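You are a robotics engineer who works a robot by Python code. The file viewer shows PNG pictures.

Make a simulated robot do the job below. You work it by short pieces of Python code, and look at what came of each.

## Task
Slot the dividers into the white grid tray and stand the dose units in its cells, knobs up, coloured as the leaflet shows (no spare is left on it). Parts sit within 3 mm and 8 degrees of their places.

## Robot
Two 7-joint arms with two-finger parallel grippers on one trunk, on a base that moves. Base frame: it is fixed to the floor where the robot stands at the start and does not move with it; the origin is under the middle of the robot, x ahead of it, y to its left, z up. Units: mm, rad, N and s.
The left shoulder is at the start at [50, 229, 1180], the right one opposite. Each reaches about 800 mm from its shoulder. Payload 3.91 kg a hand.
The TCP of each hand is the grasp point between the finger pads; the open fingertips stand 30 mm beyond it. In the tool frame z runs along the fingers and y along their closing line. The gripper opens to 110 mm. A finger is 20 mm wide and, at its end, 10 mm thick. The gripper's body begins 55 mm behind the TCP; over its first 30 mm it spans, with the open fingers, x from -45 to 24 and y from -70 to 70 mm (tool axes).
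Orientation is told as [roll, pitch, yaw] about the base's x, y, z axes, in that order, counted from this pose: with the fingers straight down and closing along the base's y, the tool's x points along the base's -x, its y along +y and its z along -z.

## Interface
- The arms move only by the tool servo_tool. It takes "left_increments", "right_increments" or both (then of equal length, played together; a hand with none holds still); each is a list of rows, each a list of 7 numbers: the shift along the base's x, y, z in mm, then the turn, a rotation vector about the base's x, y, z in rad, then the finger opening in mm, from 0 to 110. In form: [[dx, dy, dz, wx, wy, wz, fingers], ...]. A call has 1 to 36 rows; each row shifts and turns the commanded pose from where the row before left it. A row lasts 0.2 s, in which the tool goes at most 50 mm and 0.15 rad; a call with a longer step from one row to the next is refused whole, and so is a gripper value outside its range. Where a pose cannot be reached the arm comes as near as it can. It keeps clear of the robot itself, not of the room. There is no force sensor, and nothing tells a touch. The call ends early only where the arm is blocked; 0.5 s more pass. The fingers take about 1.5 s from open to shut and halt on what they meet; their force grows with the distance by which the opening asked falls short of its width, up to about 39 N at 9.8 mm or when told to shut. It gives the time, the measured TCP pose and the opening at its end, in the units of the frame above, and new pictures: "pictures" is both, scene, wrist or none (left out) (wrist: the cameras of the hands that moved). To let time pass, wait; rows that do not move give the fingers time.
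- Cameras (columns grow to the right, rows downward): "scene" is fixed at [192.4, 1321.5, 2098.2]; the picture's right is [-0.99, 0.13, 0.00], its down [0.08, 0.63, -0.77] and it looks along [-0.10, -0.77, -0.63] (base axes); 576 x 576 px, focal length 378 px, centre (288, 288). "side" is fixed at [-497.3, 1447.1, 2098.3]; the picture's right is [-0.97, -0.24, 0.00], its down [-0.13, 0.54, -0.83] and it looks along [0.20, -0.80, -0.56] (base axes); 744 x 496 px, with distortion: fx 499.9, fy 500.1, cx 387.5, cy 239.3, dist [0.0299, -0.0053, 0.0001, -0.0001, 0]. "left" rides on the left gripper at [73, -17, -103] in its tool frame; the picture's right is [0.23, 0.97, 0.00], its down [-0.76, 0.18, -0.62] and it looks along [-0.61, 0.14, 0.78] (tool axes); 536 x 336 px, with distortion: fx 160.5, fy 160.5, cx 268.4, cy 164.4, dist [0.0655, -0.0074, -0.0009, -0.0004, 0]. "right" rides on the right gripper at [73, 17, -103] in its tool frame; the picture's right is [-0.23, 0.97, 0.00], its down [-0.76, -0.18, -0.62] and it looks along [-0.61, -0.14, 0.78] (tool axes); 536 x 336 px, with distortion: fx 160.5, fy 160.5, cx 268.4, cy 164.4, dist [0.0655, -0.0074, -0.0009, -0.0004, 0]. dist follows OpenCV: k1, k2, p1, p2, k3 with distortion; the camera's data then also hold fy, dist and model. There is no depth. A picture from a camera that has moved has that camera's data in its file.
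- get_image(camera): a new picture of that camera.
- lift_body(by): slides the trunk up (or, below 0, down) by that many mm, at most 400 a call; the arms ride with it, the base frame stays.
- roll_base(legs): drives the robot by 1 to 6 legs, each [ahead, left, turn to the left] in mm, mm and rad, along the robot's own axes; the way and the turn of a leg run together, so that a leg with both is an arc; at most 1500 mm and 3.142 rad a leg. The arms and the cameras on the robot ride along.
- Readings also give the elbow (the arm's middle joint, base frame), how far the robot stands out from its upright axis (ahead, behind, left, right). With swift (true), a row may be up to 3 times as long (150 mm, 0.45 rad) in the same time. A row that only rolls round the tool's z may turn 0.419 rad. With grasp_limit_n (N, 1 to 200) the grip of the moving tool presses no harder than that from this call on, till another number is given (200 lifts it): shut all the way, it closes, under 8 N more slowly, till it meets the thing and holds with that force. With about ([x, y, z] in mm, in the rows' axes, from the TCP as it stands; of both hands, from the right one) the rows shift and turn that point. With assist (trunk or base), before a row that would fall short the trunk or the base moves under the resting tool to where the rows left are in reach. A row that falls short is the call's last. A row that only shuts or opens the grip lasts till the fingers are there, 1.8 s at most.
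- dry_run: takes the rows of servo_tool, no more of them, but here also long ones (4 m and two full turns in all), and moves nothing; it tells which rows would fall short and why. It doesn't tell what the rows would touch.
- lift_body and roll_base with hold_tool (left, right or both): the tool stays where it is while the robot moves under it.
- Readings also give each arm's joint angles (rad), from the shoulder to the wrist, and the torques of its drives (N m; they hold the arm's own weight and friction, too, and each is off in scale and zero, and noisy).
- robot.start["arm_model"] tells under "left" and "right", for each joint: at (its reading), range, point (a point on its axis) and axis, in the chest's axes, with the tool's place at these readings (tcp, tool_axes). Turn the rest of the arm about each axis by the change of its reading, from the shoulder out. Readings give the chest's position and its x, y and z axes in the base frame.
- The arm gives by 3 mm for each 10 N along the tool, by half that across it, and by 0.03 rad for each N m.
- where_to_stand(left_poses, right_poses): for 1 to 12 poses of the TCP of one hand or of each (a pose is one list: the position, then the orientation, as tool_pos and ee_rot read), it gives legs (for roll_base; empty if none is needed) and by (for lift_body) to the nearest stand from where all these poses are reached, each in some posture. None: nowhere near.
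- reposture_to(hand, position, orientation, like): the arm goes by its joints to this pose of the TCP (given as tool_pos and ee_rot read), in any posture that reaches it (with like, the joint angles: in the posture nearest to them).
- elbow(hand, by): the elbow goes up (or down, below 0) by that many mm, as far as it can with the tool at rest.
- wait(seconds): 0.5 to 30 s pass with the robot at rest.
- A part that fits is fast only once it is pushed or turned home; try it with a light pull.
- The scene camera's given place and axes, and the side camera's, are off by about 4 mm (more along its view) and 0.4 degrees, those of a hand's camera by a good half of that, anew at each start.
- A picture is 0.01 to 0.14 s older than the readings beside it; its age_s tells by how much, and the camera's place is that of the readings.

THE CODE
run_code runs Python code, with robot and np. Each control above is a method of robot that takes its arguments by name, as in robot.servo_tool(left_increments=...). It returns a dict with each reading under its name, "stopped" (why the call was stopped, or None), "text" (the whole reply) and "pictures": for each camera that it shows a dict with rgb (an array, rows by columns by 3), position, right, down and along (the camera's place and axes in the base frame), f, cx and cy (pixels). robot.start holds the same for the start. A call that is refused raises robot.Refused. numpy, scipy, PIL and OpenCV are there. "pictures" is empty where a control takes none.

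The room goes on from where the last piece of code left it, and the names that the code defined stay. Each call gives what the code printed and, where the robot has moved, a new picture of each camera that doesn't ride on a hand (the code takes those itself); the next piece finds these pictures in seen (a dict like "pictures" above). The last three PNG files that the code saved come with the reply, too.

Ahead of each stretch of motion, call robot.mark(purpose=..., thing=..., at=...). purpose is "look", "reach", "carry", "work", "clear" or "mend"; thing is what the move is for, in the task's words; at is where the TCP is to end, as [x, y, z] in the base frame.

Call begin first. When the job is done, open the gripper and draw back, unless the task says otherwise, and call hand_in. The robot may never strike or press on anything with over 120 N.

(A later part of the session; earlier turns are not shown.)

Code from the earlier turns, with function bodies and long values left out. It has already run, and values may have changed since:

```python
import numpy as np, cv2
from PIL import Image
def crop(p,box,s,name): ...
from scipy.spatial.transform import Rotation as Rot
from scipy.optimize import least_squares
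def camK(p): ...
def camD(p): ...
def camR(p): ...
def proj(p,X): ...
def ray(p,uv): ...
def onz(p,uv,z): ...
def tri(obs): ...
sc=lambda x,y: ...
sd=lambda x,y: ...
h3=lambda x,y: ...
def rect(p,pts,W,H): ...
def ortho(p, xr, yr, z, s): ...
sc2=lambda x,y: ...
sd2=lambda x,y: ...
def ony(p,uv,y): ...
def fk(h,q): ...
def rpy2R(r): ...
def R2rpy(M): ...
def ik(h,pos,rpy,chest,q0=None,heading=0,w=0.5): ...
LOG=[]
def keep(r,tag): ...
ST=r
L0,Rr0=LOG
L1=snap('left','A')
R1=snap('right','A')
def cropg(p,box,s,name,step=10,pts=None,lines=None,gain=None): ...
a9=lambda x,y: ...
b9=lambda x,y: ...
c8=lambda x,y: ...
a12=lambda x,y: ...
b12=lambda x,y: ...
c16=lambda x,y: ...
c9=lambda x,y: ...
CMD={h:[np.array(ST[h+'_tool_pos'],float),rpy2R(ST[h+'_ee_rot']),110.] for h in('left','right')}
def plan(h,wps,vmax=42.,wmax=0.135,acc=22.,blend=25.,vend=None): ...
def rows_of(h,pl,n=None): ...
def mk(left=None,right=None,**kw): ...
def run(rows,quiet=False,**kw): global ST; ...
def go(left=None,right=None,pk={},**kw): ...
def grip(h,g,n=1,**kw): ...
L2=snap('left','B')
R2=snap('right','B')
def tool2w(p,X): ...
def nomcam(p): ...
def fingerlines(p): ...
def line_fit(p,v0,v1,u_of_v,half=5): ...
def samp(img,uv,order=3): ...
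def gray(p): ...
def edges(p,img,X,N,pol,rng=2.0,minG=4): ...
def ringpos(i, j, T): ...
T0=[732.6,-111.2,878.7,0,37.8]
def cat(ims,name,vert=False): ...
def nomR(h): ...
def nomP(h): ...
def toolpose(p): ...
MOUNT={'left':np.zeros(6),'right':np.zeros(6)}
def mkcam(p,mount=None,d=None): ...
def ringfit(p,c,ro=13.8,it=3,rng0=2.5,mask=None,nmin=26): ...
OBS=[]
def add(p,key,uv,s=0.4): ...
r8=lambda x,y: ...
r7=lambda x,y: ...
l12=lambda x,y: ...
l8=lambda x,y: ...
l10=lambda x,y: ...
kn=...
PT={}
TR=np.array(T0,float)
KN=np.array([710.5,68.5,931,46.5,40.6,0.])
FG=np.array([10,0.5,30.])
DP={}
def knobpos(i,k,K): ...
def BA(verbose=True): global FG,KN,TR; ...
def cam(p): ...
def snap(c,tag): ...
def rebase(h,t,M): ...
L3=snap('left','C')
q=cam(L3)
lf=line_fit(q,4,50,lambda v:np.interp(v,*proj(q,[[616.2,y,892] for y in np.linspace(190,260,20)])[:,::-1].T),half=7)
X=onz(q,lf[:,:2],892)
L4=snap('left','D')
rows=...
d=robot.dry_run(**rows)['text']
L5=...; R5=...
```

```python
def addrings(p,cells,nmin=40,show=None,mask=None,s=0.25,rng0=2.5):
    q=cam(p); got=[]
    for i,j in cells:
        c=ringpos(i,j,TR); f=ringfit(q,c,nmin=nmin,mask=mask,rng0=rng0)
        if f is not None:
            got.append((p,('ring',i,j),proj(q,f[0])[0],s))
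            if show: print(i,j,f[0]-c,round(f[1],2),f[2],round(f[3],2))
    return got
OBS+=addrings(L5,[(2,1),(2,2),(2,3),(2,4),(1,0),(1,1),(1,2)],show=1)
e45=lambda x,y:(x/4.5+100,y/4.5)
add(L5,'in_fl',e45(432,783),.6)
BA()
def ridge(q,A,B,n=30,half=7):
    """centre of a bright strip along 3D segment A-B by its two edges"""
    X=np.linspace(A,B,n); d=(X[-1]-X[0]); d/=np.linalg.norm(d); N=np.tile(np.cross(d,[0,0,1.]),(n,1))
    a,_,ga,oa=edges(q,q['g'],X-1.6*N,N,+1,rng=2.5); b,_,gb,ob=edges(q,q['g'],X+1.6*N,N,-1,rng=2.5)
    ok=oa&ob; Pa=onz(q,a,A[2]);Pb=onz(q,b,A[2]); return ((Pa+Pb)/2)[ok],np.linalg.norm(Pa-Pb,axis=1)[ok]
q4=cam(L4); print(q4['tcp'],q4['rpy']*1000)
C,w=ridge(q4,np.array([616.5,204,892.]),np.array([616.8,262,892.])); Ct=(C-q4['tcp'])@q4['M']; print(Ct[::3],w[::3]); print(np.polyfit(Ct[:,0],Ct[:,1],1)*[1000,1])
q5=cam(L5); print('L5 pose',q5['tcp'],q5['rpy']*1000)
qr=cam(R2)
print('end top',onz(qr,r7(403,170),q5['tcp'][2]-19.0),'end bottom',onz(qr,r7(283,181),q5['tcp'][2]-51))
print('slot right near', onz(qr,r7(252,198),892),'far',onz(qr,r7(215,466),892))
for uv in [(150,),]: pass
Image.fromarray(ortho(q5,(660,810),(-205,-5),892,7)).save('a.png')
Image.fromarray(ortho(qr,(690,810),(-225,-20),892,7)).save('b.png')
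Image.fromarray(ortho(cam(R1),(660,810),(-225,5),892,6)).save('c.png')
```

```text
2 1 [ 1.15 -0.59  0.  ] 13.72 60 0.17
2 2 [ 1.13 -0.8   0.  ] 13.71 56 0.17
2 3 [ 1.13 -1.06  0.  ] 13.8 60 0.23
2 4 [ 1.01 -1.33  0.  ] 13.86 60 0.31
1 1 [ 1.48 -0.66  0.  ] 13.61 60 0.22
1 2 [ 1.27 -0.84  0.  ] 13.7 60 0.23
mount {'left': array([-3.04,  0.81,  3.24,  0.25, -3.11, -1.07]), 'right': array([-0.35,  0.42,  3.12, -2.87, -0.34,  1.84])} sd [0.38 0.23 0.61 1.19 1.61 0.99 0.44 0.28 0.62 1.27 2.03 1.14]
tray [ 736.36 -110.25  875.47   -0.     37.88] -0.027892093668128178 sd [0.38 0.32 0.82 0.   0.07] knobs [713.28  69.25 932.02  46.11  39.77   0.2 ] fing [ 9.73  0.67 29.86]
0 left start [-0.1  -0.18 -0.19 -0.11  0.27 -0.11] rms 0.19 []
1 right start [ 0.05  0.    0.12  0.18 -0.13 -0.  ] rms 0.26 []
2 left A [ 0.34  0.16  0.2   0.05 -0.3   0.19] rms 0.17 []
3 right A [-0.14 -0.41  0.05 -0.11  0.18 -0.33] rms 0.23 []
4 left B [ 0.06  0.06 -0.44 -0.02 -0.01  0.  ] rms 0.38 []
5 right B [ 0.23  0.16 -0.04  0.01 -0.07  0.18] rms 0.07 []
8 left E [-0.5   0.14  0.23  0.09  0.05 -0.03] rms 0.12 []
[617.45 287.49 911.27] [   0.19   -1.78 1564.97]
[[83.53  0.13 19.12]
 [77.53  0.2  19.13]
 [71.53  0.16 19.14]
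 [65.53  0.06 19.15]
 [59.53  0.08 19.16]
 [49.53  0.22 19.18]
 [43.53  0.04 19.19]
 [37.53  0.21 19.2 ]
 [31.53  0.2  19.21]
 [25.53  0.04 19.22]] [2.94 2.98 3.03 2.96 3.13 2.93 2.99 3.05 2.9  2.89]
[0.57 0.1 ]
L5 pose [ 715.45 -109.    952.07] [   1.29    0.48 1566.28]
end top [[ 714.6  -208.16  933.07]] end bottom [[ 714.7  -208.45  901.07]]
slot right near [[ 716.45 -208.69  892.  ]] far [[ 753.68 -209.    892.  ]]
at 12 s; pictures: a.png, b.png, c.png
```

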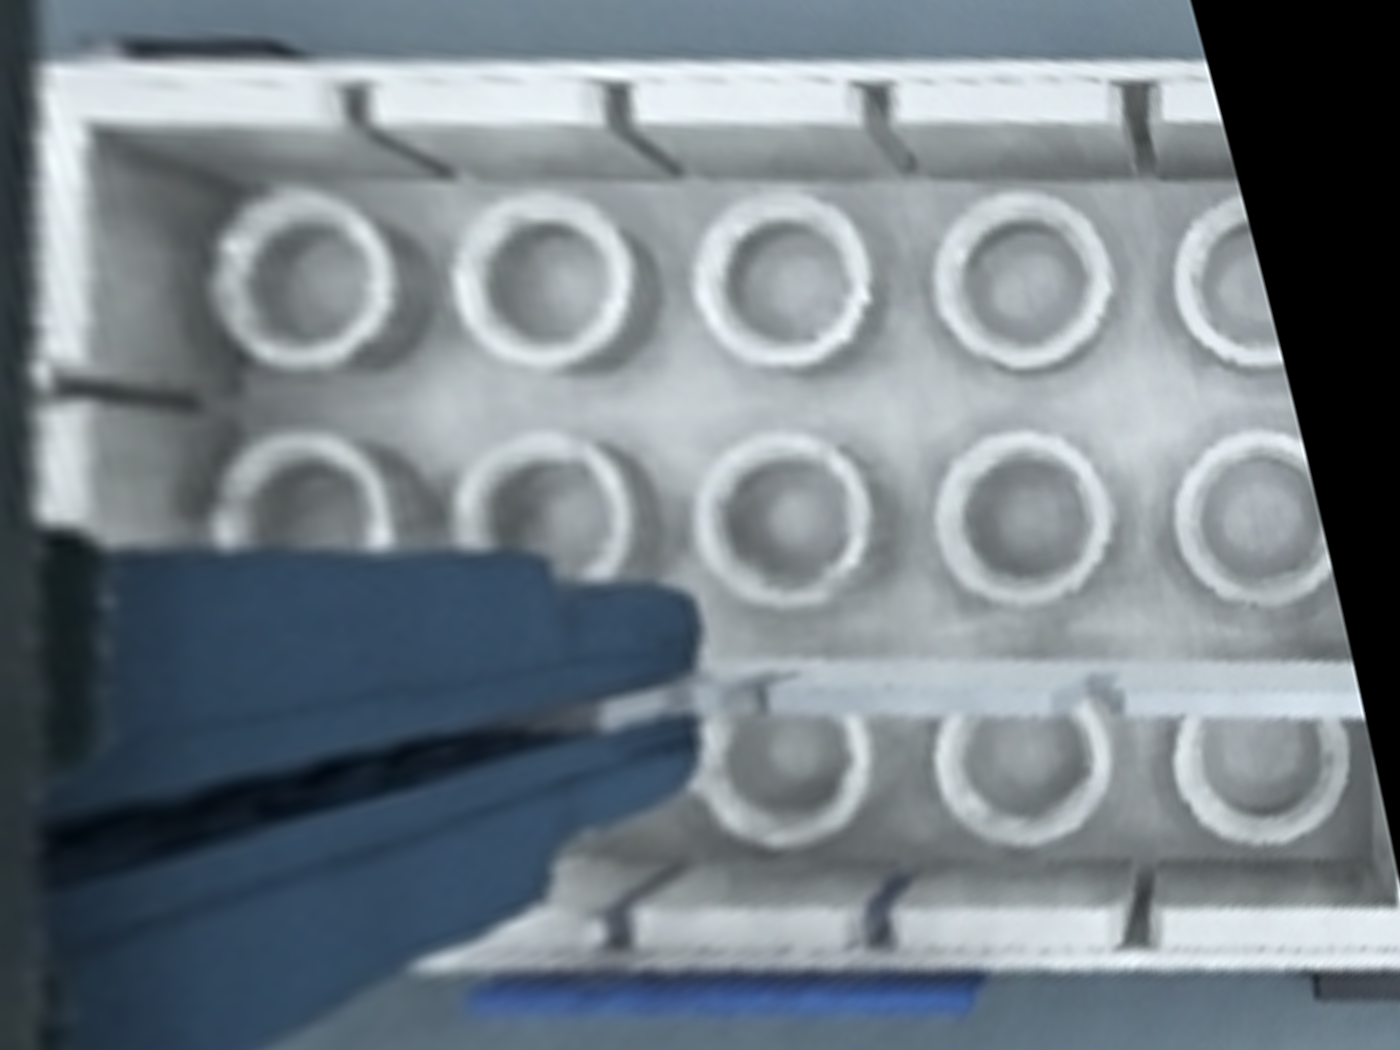

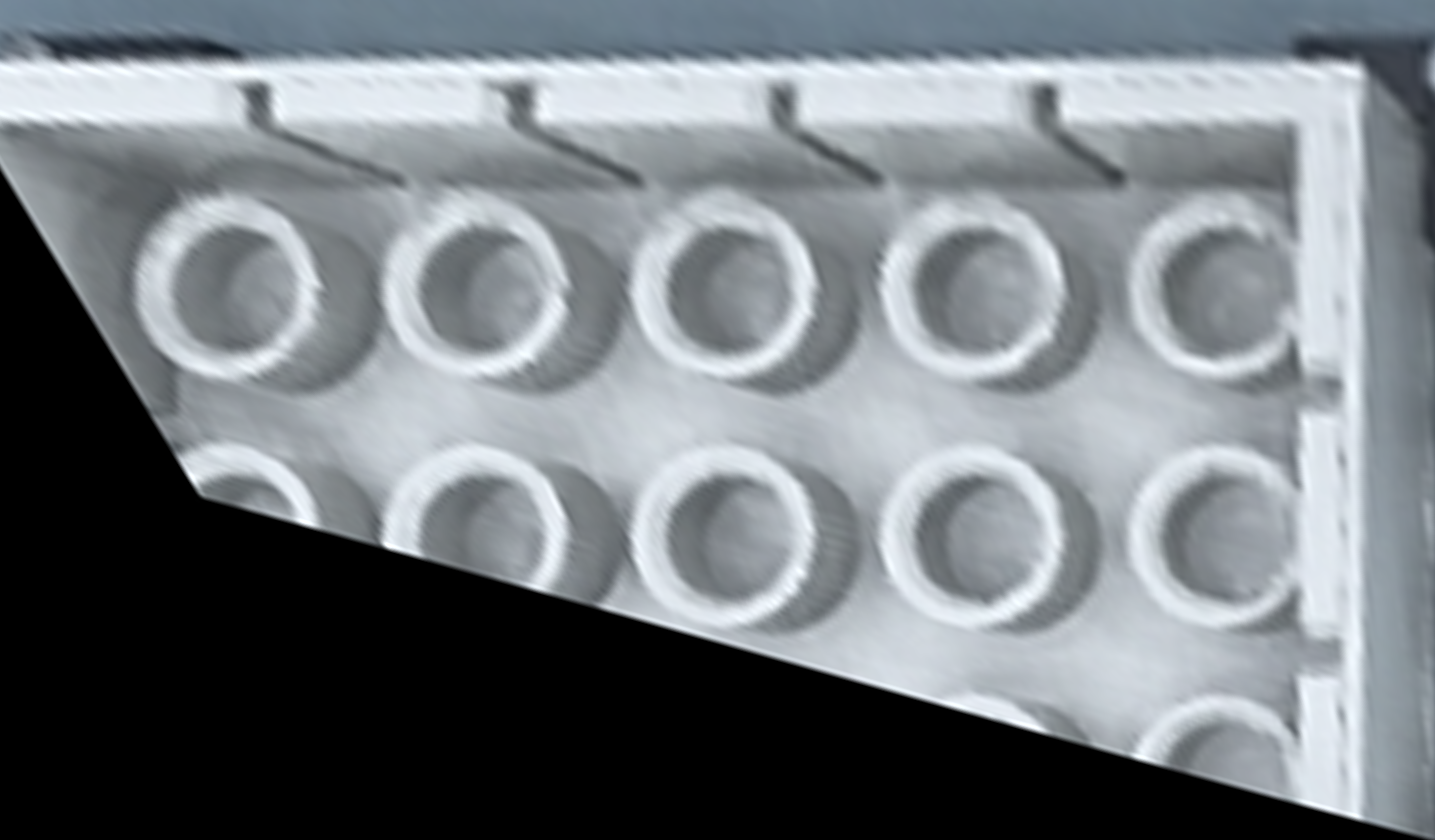

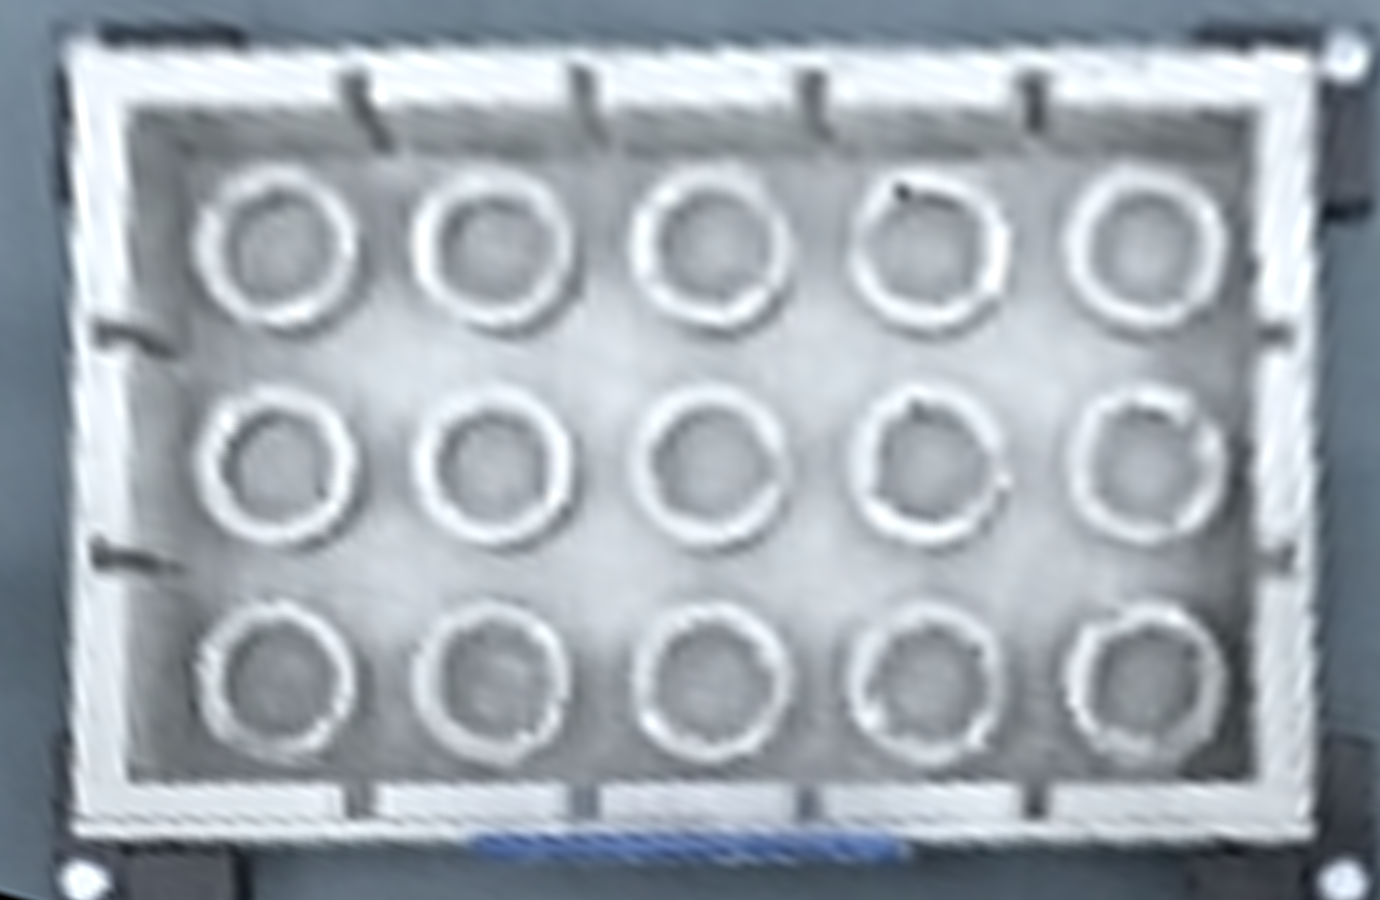

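```python
rebase('left',q5['tcp'],q5['M'])
robot.mark(purpose='carry',thing='near long divider',at=[717.4,-109.5,916])
go(left=[dict(p=[717.4,-109.5,946],rpy=[0,-0.001,np.pi/2],v=6,b=2),dict(p=[717.4,-109.5,936],v=5)])
L6=snap('left','F');R6=snap('right','F')
def locate(p,cells,nmin=40,mask=None,rng0=2.5,show=None,prior=0.5):
    """pose of the tool from the rings in one picture"""
    ob=addrings(p,cells,nmin=nmin,mask=mask,rng0=rng0,show=show)
    if not ob: print('no rings'); return cam(p),[]
    X=np.array([ringpos(o[1][1],o[1][2],TR) for o in ob]); U=np.array([o[2] for o in ob])
    r=least_squares(lambda d:np.r_[((proj(mkcam(p,d=d),X)-U)/0.2).ravel(),d[:3]/prior,d[3:]/.8],np.zeros(6),loss='soft_l1',f_scale=1.5)
    DP[p['id']]=r.x; q=cam(p); print('located',len(ob),'d',r.x,'rms',np.sqrt(((proj(q,X)-U)**2).mean()).round(2),'tcp',q['tcp'],q['rpy']*1000); return q,ob
q6,ob=locate(L6,[(2,1),(2,2),(2,3),(2,4),(1,1),(1,2)])
cropg(L6,(100,0,436,200),4.5,'b.png',step=20); cropg(R6,(330,0,536,130),7,'c.png')
```

```text
left t 12.8 n 4 tcp [717.8, -109.2, 938.0] [0.0, -0.014, 1.574] err [0.4 0.3 2. ] [13.    0.02  3.2 ] w 2.1 q [1.567, 0.145, -1.731, 1.681, -1.592, 1.426, -0.031] elb [690.7, 185.1, 1175.0] chest [328.3, -70.7, 1181.5]
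located 6 d [-0.35 -0.12  0.75  0.04 -0.   -0.25] rms 0.09 tcp [ 717.97 -109.53  939.5 ] [   0.35  -14.98 1573.51]
at 13 s; pictures: scene, side, b.png, c.png
```

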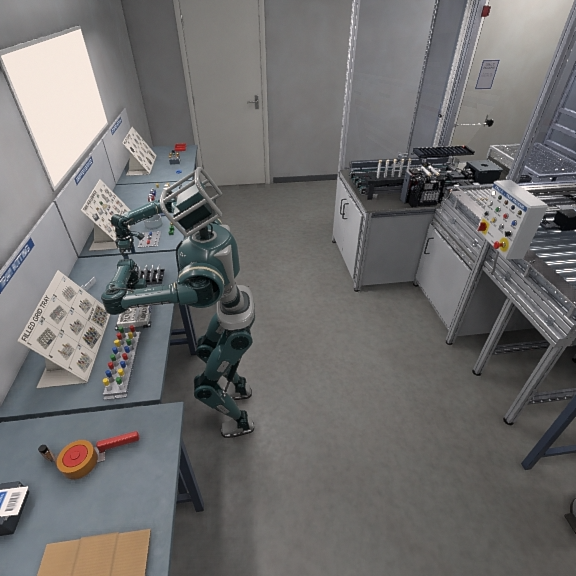

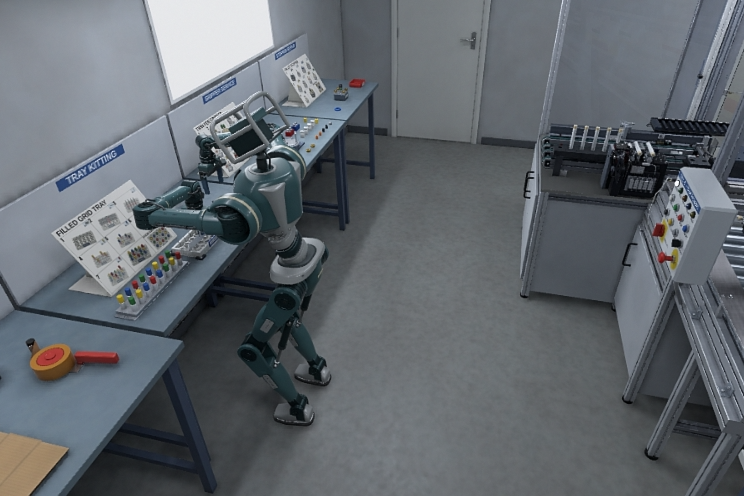

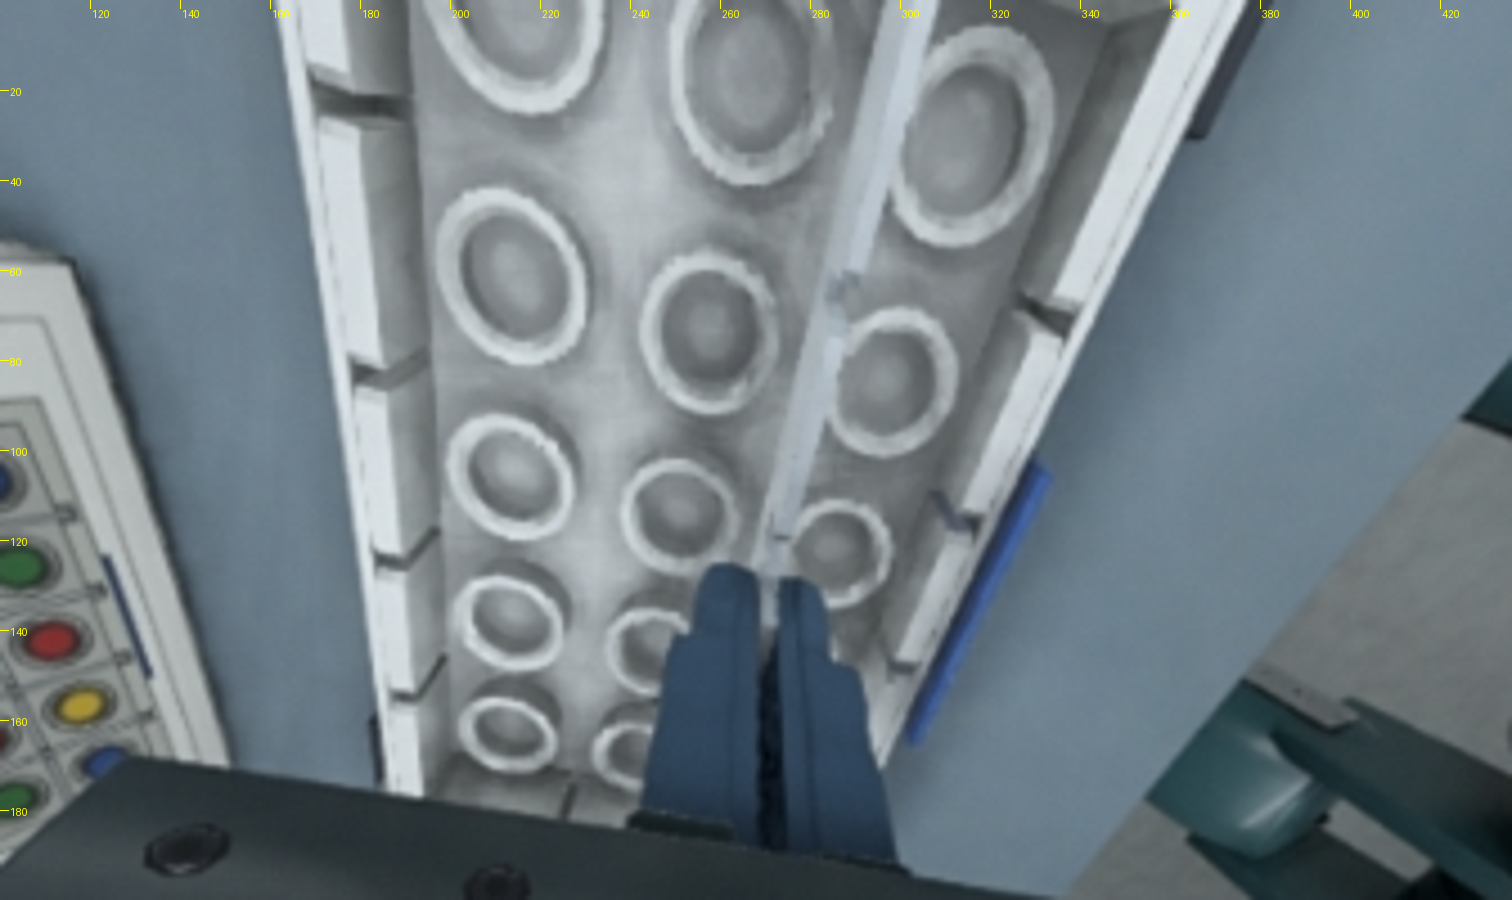

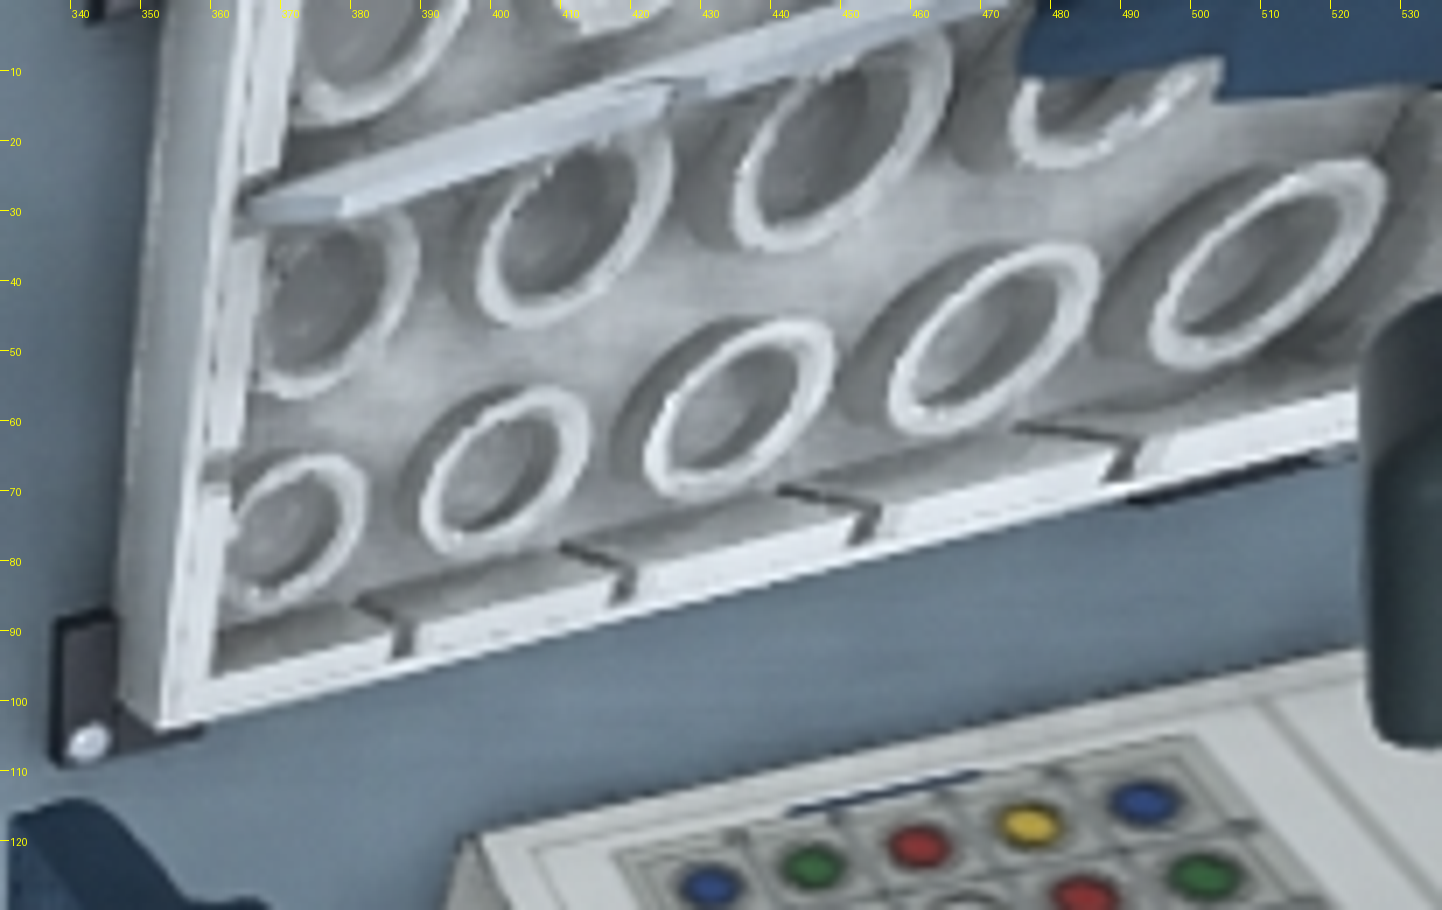

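```python
def orthoT(q,xr,yr,z,s):
    # tool frame view: right = tool x, down = tool y
    xs=np.arange(xr[0],xr[1],1/s)+.5/s; ys=np.arange(yr[0],yr[1],1/s)+.5/s
    X,Y=np.meshgrid(xs,ys); pts=q['tcp']+np.c_[X.ravel(),Y.ravel(),np.full(X.size,z)]@q['M'].T
    uv=proj(q,pts).astype(np.float32)-0.5
    return Image.fromarray(cv2.remap(q['rgb'],uv[:,0].reshape(X.shape),uv[:,1].reshape(X.shape),cv2.INTER_CUBIC))
from PIL import ImageDraw
ims=[]
for q in (cam(L3),q4,q5,q6):
    im=orthoT(q,(0,90),(-8,8),19.5,16); d=ImageDraw.Draw(im)
    for x in range(0,90,5): d.line([(x*16,0),(x*16,20)],fill=(255,0,0)); d.text((x*16+2,20),str(x),fill=(255,0,0))
    ims.append(im)
cat(ims,'a.png',True)
qq=dict(qr);qq['rgb']=R6['rgb']; qq5=dict(qr);qq5['rgb']=R5['rgb']
cat([cropg(x,(350,10,395,45),15,None,step=5,gain=(80,255)) for x in (qr,qq5,qq)],'b.png')
print(ST['left_joint torques'])
for p in (R1,R2,L1,L5,L6):
    q=cam(p); out=[]
    for name,A,B,N,pol in [('in L',[690,-16.5],[785,-16.5],[0,1,0],1),('out L',[690,-7],[785,-7],[0,1,0],-1),('in R',[690,-204],[785,-204],[0,-1,0],1),('out R',[690,-213.5],[785,-213.5],[0,-1,0],-1),('in F',[792,-195],[792,-25],[1,0,0],1),('out F',[802,-195],[802,-25],[1,0,0],-1),('in N',[680.5,-195],[680.5,-25],[-1,0,0],1),('out N',[671,-195],[671,-25],[-1,0,0],-1)]:
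        X=np.linspace(A+[891],B+[891],40); N_=np.tile(np.array(N,float),(40,1)); a,_,g,ok=edges(q,q['g'],X,N_,pol,rng=2.5,minG=8)
        if ok.sum()>8: out.append((name,round(float(np.median(onz(q,a[ok],891)[:,0 if N[0] else 1])),2)))
    print(p['cam'],p['tag'],q['position'],out)
```

```text
[10.77, 0.85, 4.1, 0.21, -0.08, -0.13, 0.12]
right A [ 650.5  -182.72 1262.36] [('in L', -15.62), ('out L', -6.69), ('in R', -204.4), ('out R', -213.94), ('in F', 792.92), ('out F', 802.23), ('in N', 679.57), ('out N', 670.38)]
right B [ 691.56 -317.84 1139.32] [('in R', -205.04), ('out R', -214.07), ('in F', 792.65), ('out F', 802.0)]
left A [ 637.44   84.81 1291.68] [('in L', -15.55), ('out L', -6.01), ('in R', -204.29), ('out R', -213.57), ('in F', 792.45), ('out F', 802.0), ('in N', 679.47), ('out N', 670.43)]
left E [ 730.96 -179.18 1051.95] [('in L', -16.5), ('out L', -9.24), ('in F', 792.75), ('out F', 801.69), ('in N', 680.09), ('out N', 671.13)]
left F [ 733.89 -181.14 1038.29] [('in F', 792.77), ('out F', 801.65), ('in N', 680.15), ('out N', 671.37)]
at 13 s; pictures: a.png
```

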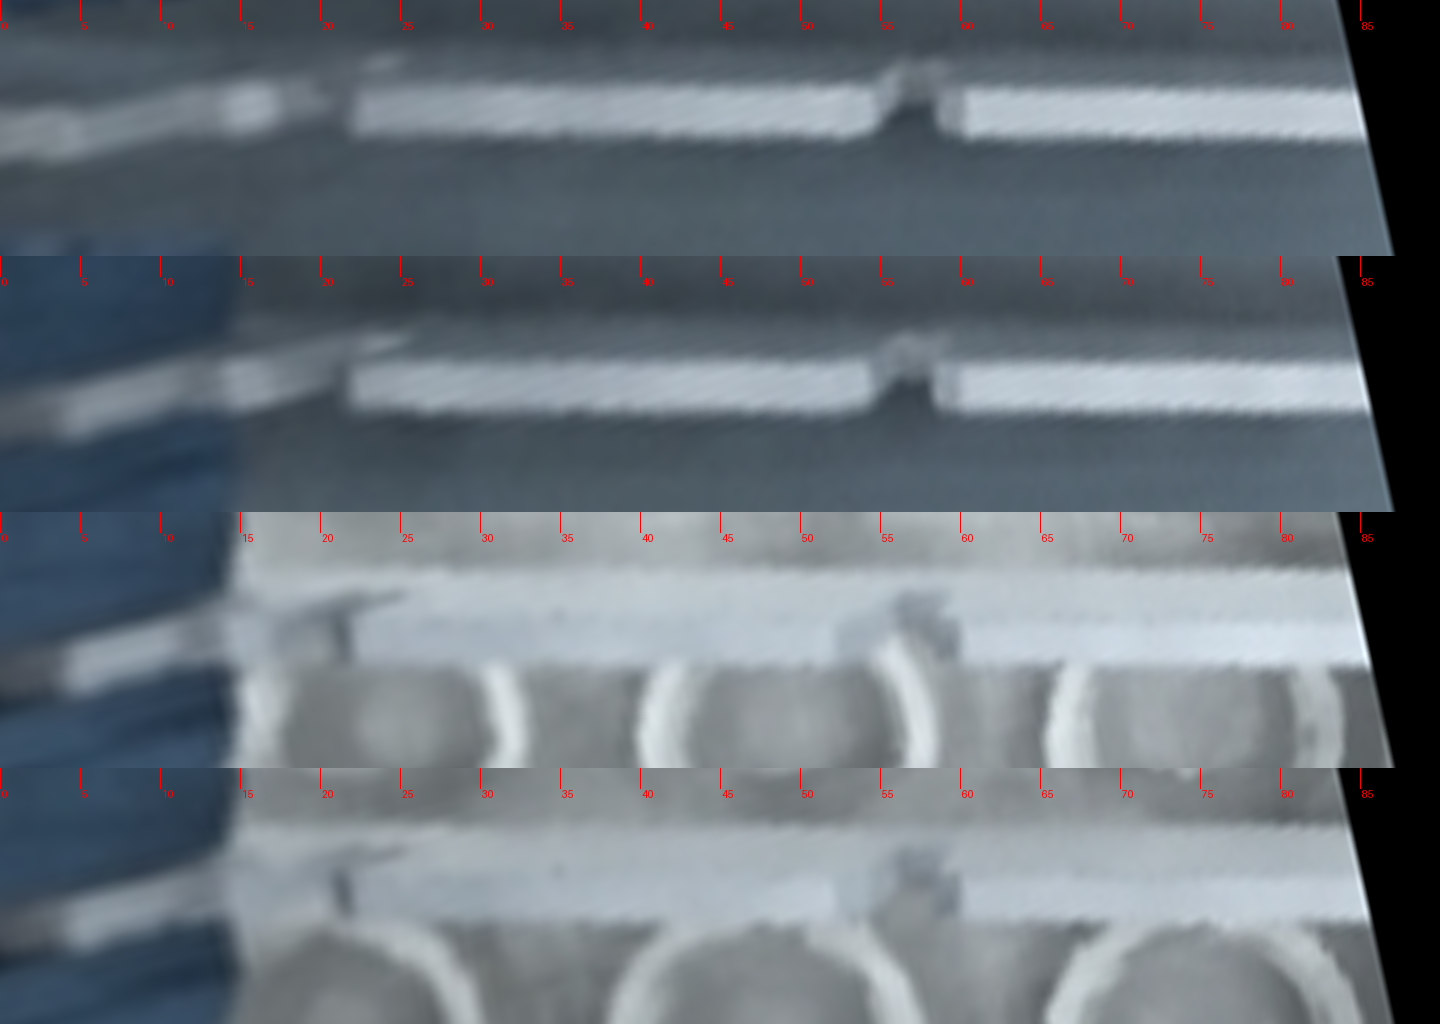

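```python
cat([cropg(x,(352,12,392,42),15,None,step=5,gain=(80,255)) for x in (qr,qq5,qq)],'b.png')
for q in (q5,q6):
    print('notch',q['tcp']+q['M']@[56.2,0,19.5],'bottom ends',q['tcp']+q['M']@[99.3,0,51.5],q['tcp']+q['M']@[-100.7,0,51.5])
    print(proj(qr,[q['tcp']+q['M']@[99.3,0,51.5],q['tcp']+q['M']@[99.3,0,19.5]]))
im=Image.fromarray(ortho(q6,(780,810),(-190,-80),891,14)); d=ImageDraw.Draw(im)
for y in range(-190,-80,5): d.line([((-80-y)*14,0),((-80-y)*14,20)],fill=(255,0,0)); d.text(((-80-y)*14+2,20),str(y),fill=(255,0,0))
for x in range(780,810,5): d.line([(0,(810-x)*14),(20,(810-x)*14)],fill=(255,0,0)); d.text((22,(810-x)*14),str(x),fill=(255,0,0))
im.save('a.png')
```

```text
notch [ 715.18 -165.21  932.6 ] bottom ends [ 714.94 -208.32  900.62] [715.84  -8.33 900.53]
[[370.32  26.12]
 [387.01  24.91]]
notch [ 718.11 -165.43  919.16] bottom ends [ 718.22 -208.05  886.52] [717.68  -8.07 889.52]
[[364.15  30.22]
 [378.05  29.88]]
at 13 s; pictures: b.png, a.png
```

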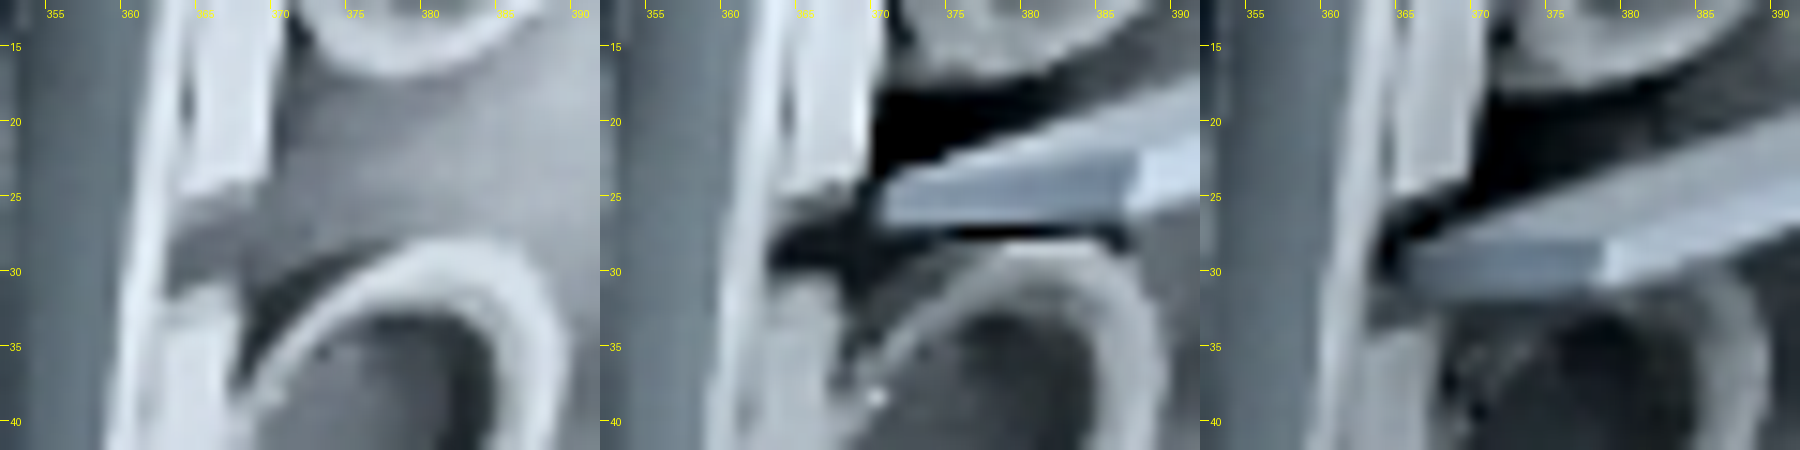

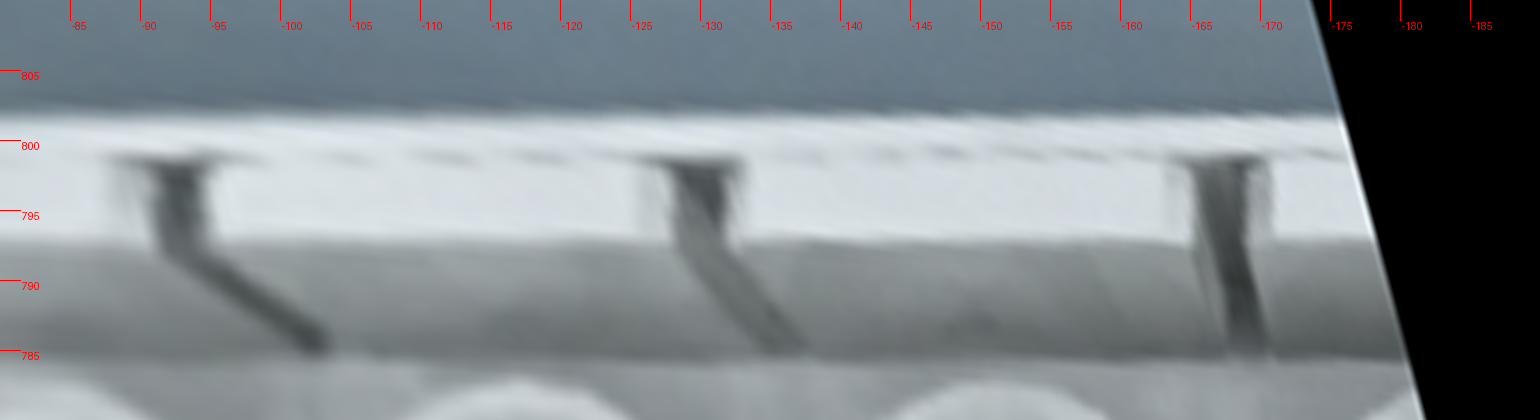

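```python
robot.mark(purpose='mend',thing='near long divider',at=[717.1,-110.8,932])
run({'left_increments':[[0,-0.2,5,0,0,0,0],[-0.3,-1.1,2.5,0,0,-0.0015,0],[0,0,0,0,0,0,0],[0,0,-3,0,0,0,0],[0,0,-4,0,0,0,0],[0,0,-3,0,0,0,0]]})
L7=snap('left','G');R7=snap('right','G')
q7,ob=locate(L7,[(2,1),(2,2),(2,3),(2,4),(1,1),(1,2)])
print('notch',q7['tcp']+q7['M']@[56.2,0,19.5])
qq['rgb']=R7['rgb']; cropg(qq,(340,0,420,60),14,'b.png',step=5,gain=(80,255))
```

```text
left t 14.4 n 6 tcp [720.2, -109.9, 933.9] [0.003, 0.001, 1.573] err [3.1 0.9 0.4] [-2.   3.   3.7] w 2.1 q [1.555, 0.148, -1.733, 1.681, -1.602, 1.408, -0.033] elb [690.3, 185.5, 1170.2] chest [328.8, -70.4, 1181.3]
located 6 d [-1.25 -0.28  0.5   0.07  0.03 -0.31] rms 0.08 tcp [ 718.24 -110.38  934.76] [   3.81    0.3  1573.54]
notch [ 718.32 -166.58  915.28]
at 14 s; pictures: scene, side, b.png
```

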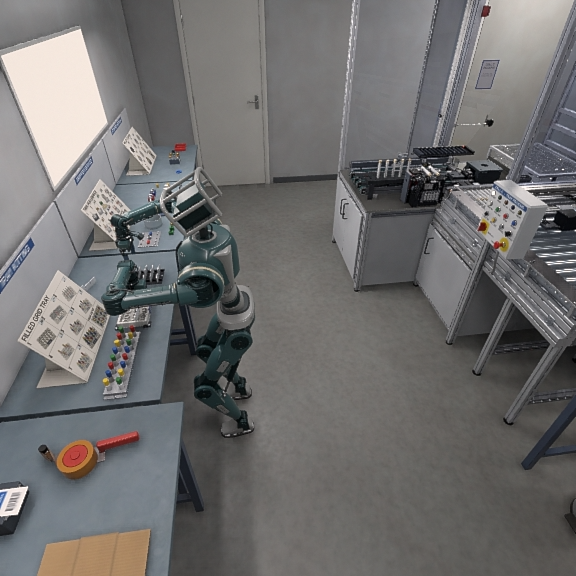

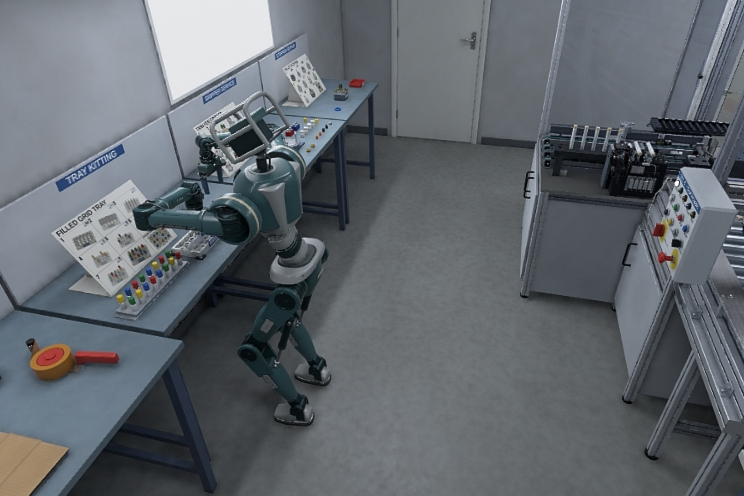

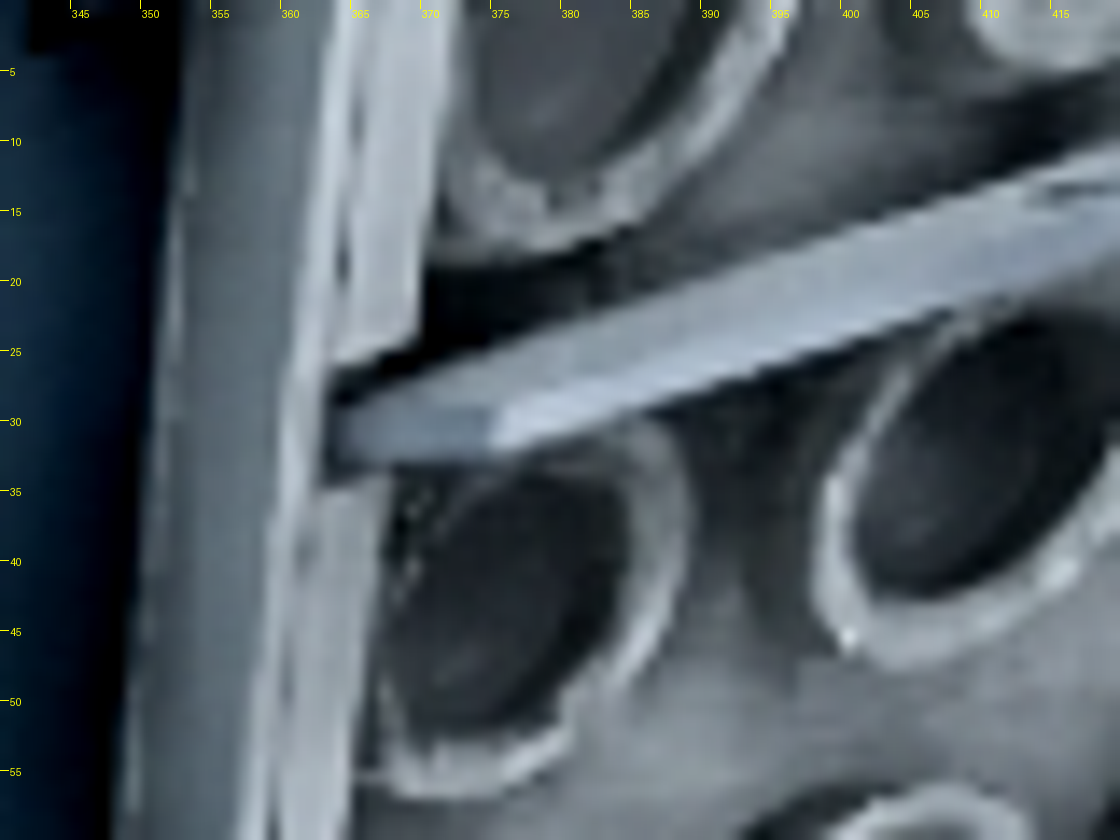

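```python
def blob(p,u,v,r=5):
    g=p['rgb'].astype(float).mean(2); u0,v0=int(u),int(v); s=g[v0-r:v0+r+1,u0-r:u0+r+1]; w=np.clip(s-0.5*(s.max()+np.median(s)),0,None); Y,X=np.mgrid[-r:r+1,-r:r+1]
    return np.array([u0+.5+(w*X).sum()/w.sum(),v0+.5+(w*Y).sum()/w.sum()])
for p in (R2,R5,R6,R7):
    q=dict(qr);q['rgb']=p['rgb'];q['g']=gray(p)
    print(p['tag'],blob(p,342.5,106,4),blob(p,254,146.5,4),[ (ringfit(q,ringpos(2,j,TR))[0]-ringpos(2,j,TR))[:2] for j in (1,2,3)])
for p in (L5,L6,L7): print(p['tcp'],p['tp'][0]*2-p['tcp'],p['cmd'][0])
```

```text
B [342.46 105.79] [253.61 146.45] [array([ 0.04, -0.03]), array([0.15, 0.02]), array([0.03, 0.03])]
E [342.43 105.83] [253.49 146.35] [array([ 0.07, -0.02]), array([0.16, 0.12]), array([0.08, 0.11])]
F [342.43 105.98] [254.03 146.3 ] [array([0.22, 0.22]), array([0.38, 0.34]), array([0.2 , 0.28])]
G [342.39 105.9 ] [253.6  146.43] [array([0.81, 0.07]), array([0.66, 0.19]), array([0.47, 0.21])]
[ 715.4 -109.6  951.9] [ 716.5  -108.68  951.78] [ 716.7 -109.5  952. ]
[ 717.8 -109.2  938. ] [ 718.84 -109.62  939.51] [ 717.4 -109.5  936. ]
[ 720.2 -109.9  933.9] [ 718.79 -110.29  934.64] [ 717.1 -110.8  933.5]
at 14 s; pictures: none, as the robot has not moved
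```

```python
robot.mark(purpose='carry',thing='near long divider',at=[717.5,-110.8,915])
run({'left_increments':[[-0.6,0,-3,0,0,-0.001,0],[-0.3,0,-5,0,0,0,0],[0,0,-5,0,0,0,0],[0,0,-4,0,0,0,0],[0,0,-2.5,0,0,0,0]]})
L8=snap('left','H');R8=snap('right','H')
q8,ob=locate(L8,[(2,1),(2,2),(2,3),(2,4),(1,1),(1,2)])
print(ST['left_joint torques'])
qq['rgb']=R8['rgb']; cropg(qq,(340,0,460,70),12,'b.png',step=5,gain=(60,255));cropg(L8,(100,0,436,200),4.5,'a.png',step=20)
```

```text
left t 15.6 n 5 tcp [717.0, -110.3, 913.2] [0.003, 0.001, 1.573] err [ 0.8  0.5 -0.8] [-2.   3.   4.7] w 2.1 q [1.524, 0.143, -1.759, 1.67, -1.635, 1.379, -0.031] elb [688.2, 181.0, 1164.0] chest [328.7, -70.4, 1181.3]
located 5 d [ 0.25 -0.07  1.26  0.05 -0.1  -0.19] rms 0.08 tcp [ 717.3  -110.41  915.02] [   2.69    0.21 1573.43]
[12.9, 0.48, 6.45, 1.12, -0.06, -0.04, -0.01]
at 16 s; pictures: scene, side, b.png, a.png
```

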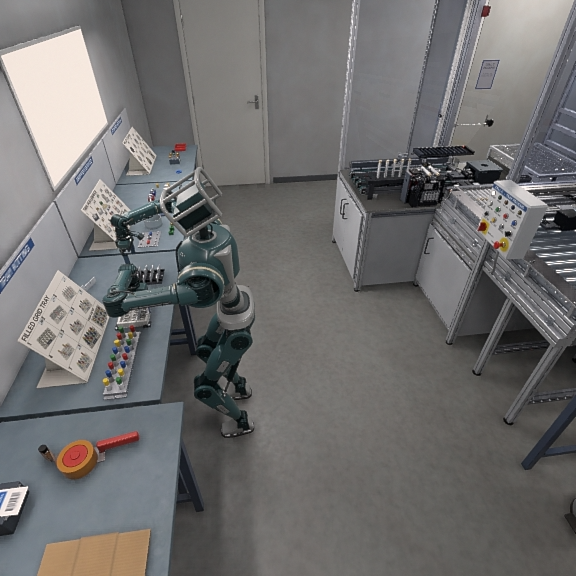

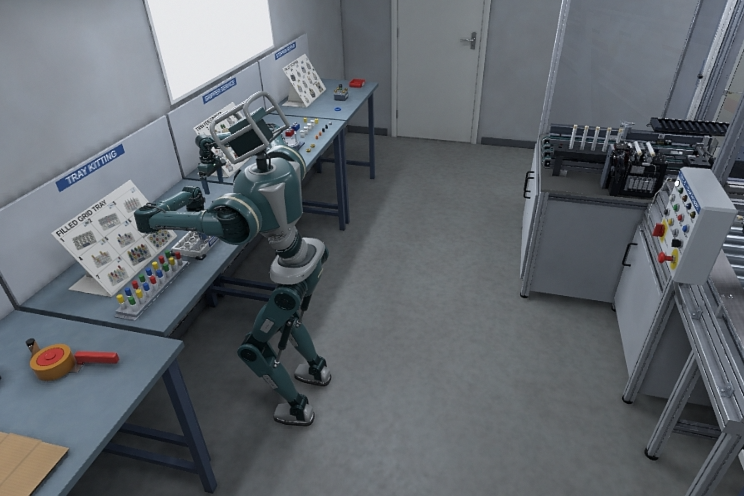

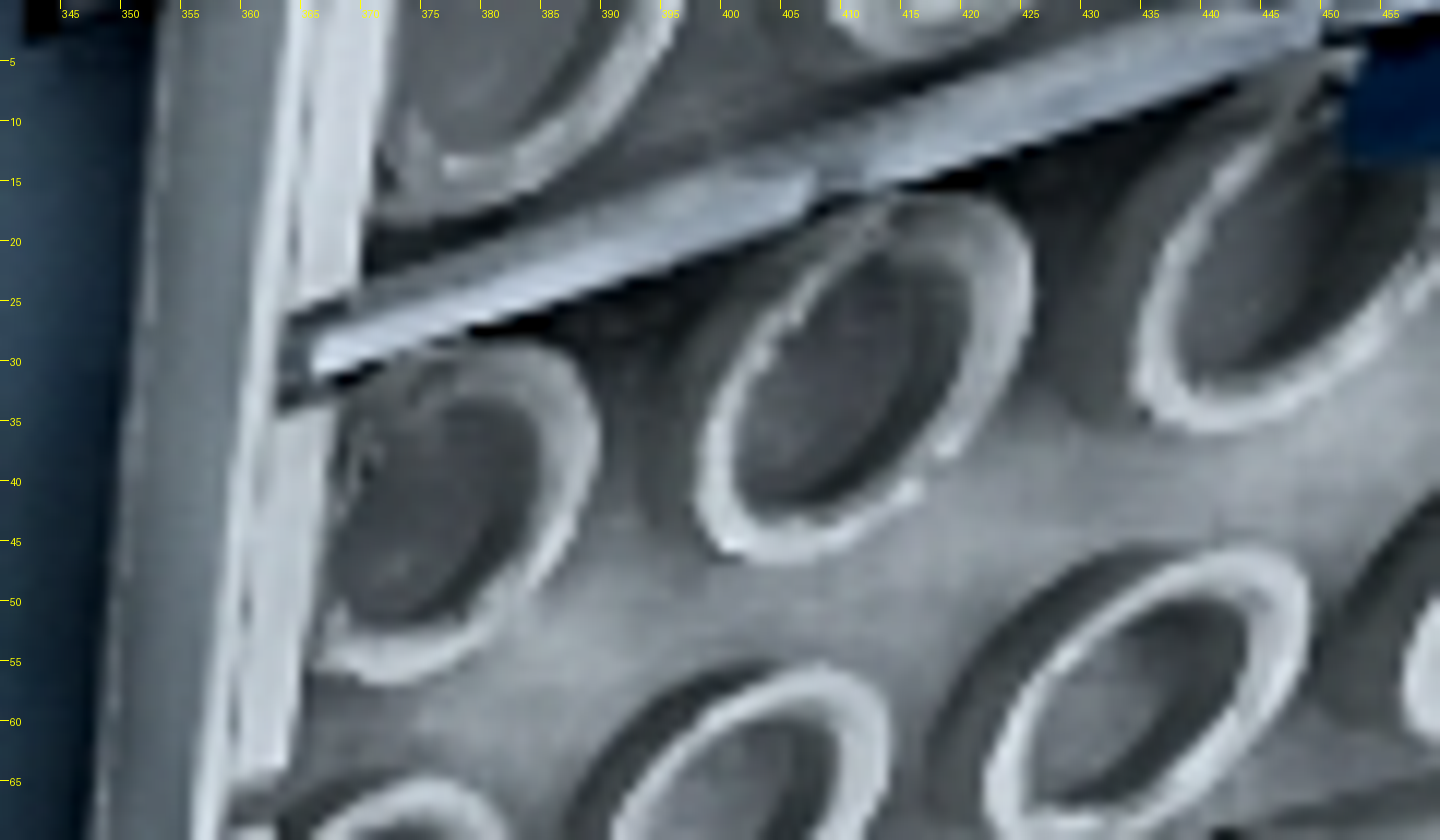

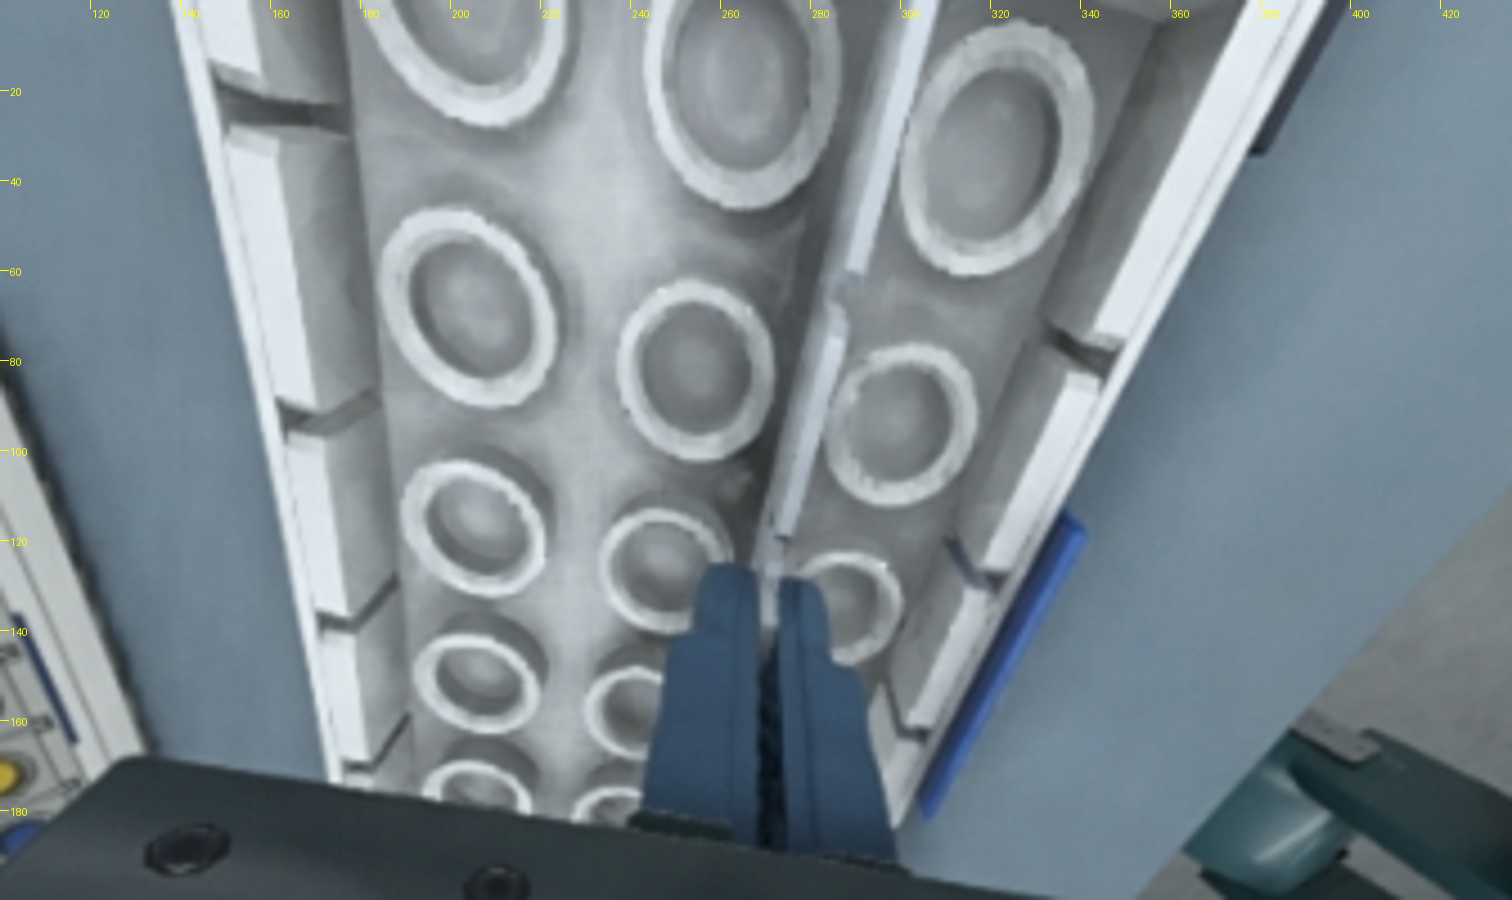

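```python
def onx(p,uv,x):
    d=ray(p,uv); t=(x-p['position'][0])/d[:,0]; return p['position']+d*t[:,None]
print('floor',onx(q8,[e45(366,240),e45(392,520)],792.8), onx(q8,[e45(1110,140),e45(1062,260)],680.1))
robot.mark(purpose='work',thing='near long divider',at=[717,-110.8,913])
run({'left_increments':[[0,0,-2,0,0,0,0],[0,0,-1.2,0,0,0,0]]})
L9=snap('left','I')
q9,ob=locate(L9,[(2,1),(2,2),(2,3),(2,4),(1,1),(1,2)])
print(ST['left_joint torques'])
```

```text
floor [[ 792.8  -152.65  866.54]
 [ 792.8  -104.99  867.57]] [[ 680.1  -192.15  865.83]
 [ 680.1  -177.13  867.18]]
left t 16.2 n 2 tcp [716.9, -110.2, 913.2] [0.003, 0.001, 1.573] err [0.7 0.6 2.4] [-2.   3.   4.7] w 2.1 q [1.522, 0.145, -1.761, 1.67, -1.637, 1.379, -0.031] elb [688.2, 181.0, 1164.0] chest [328.4, -70.5, 1181.4]
located 5 d [ 0.29 -0.21  1.3   0.02 -0.1  -0.22] rms 0.09 tcp [ 717.22 -110.45  915.01] [   2.14    0.21 1573.37]
[10.31, 0.39, 4.0, 0.7, -0.22, -0.05, 0.03]
at 16 s; pictures: scene, side
```

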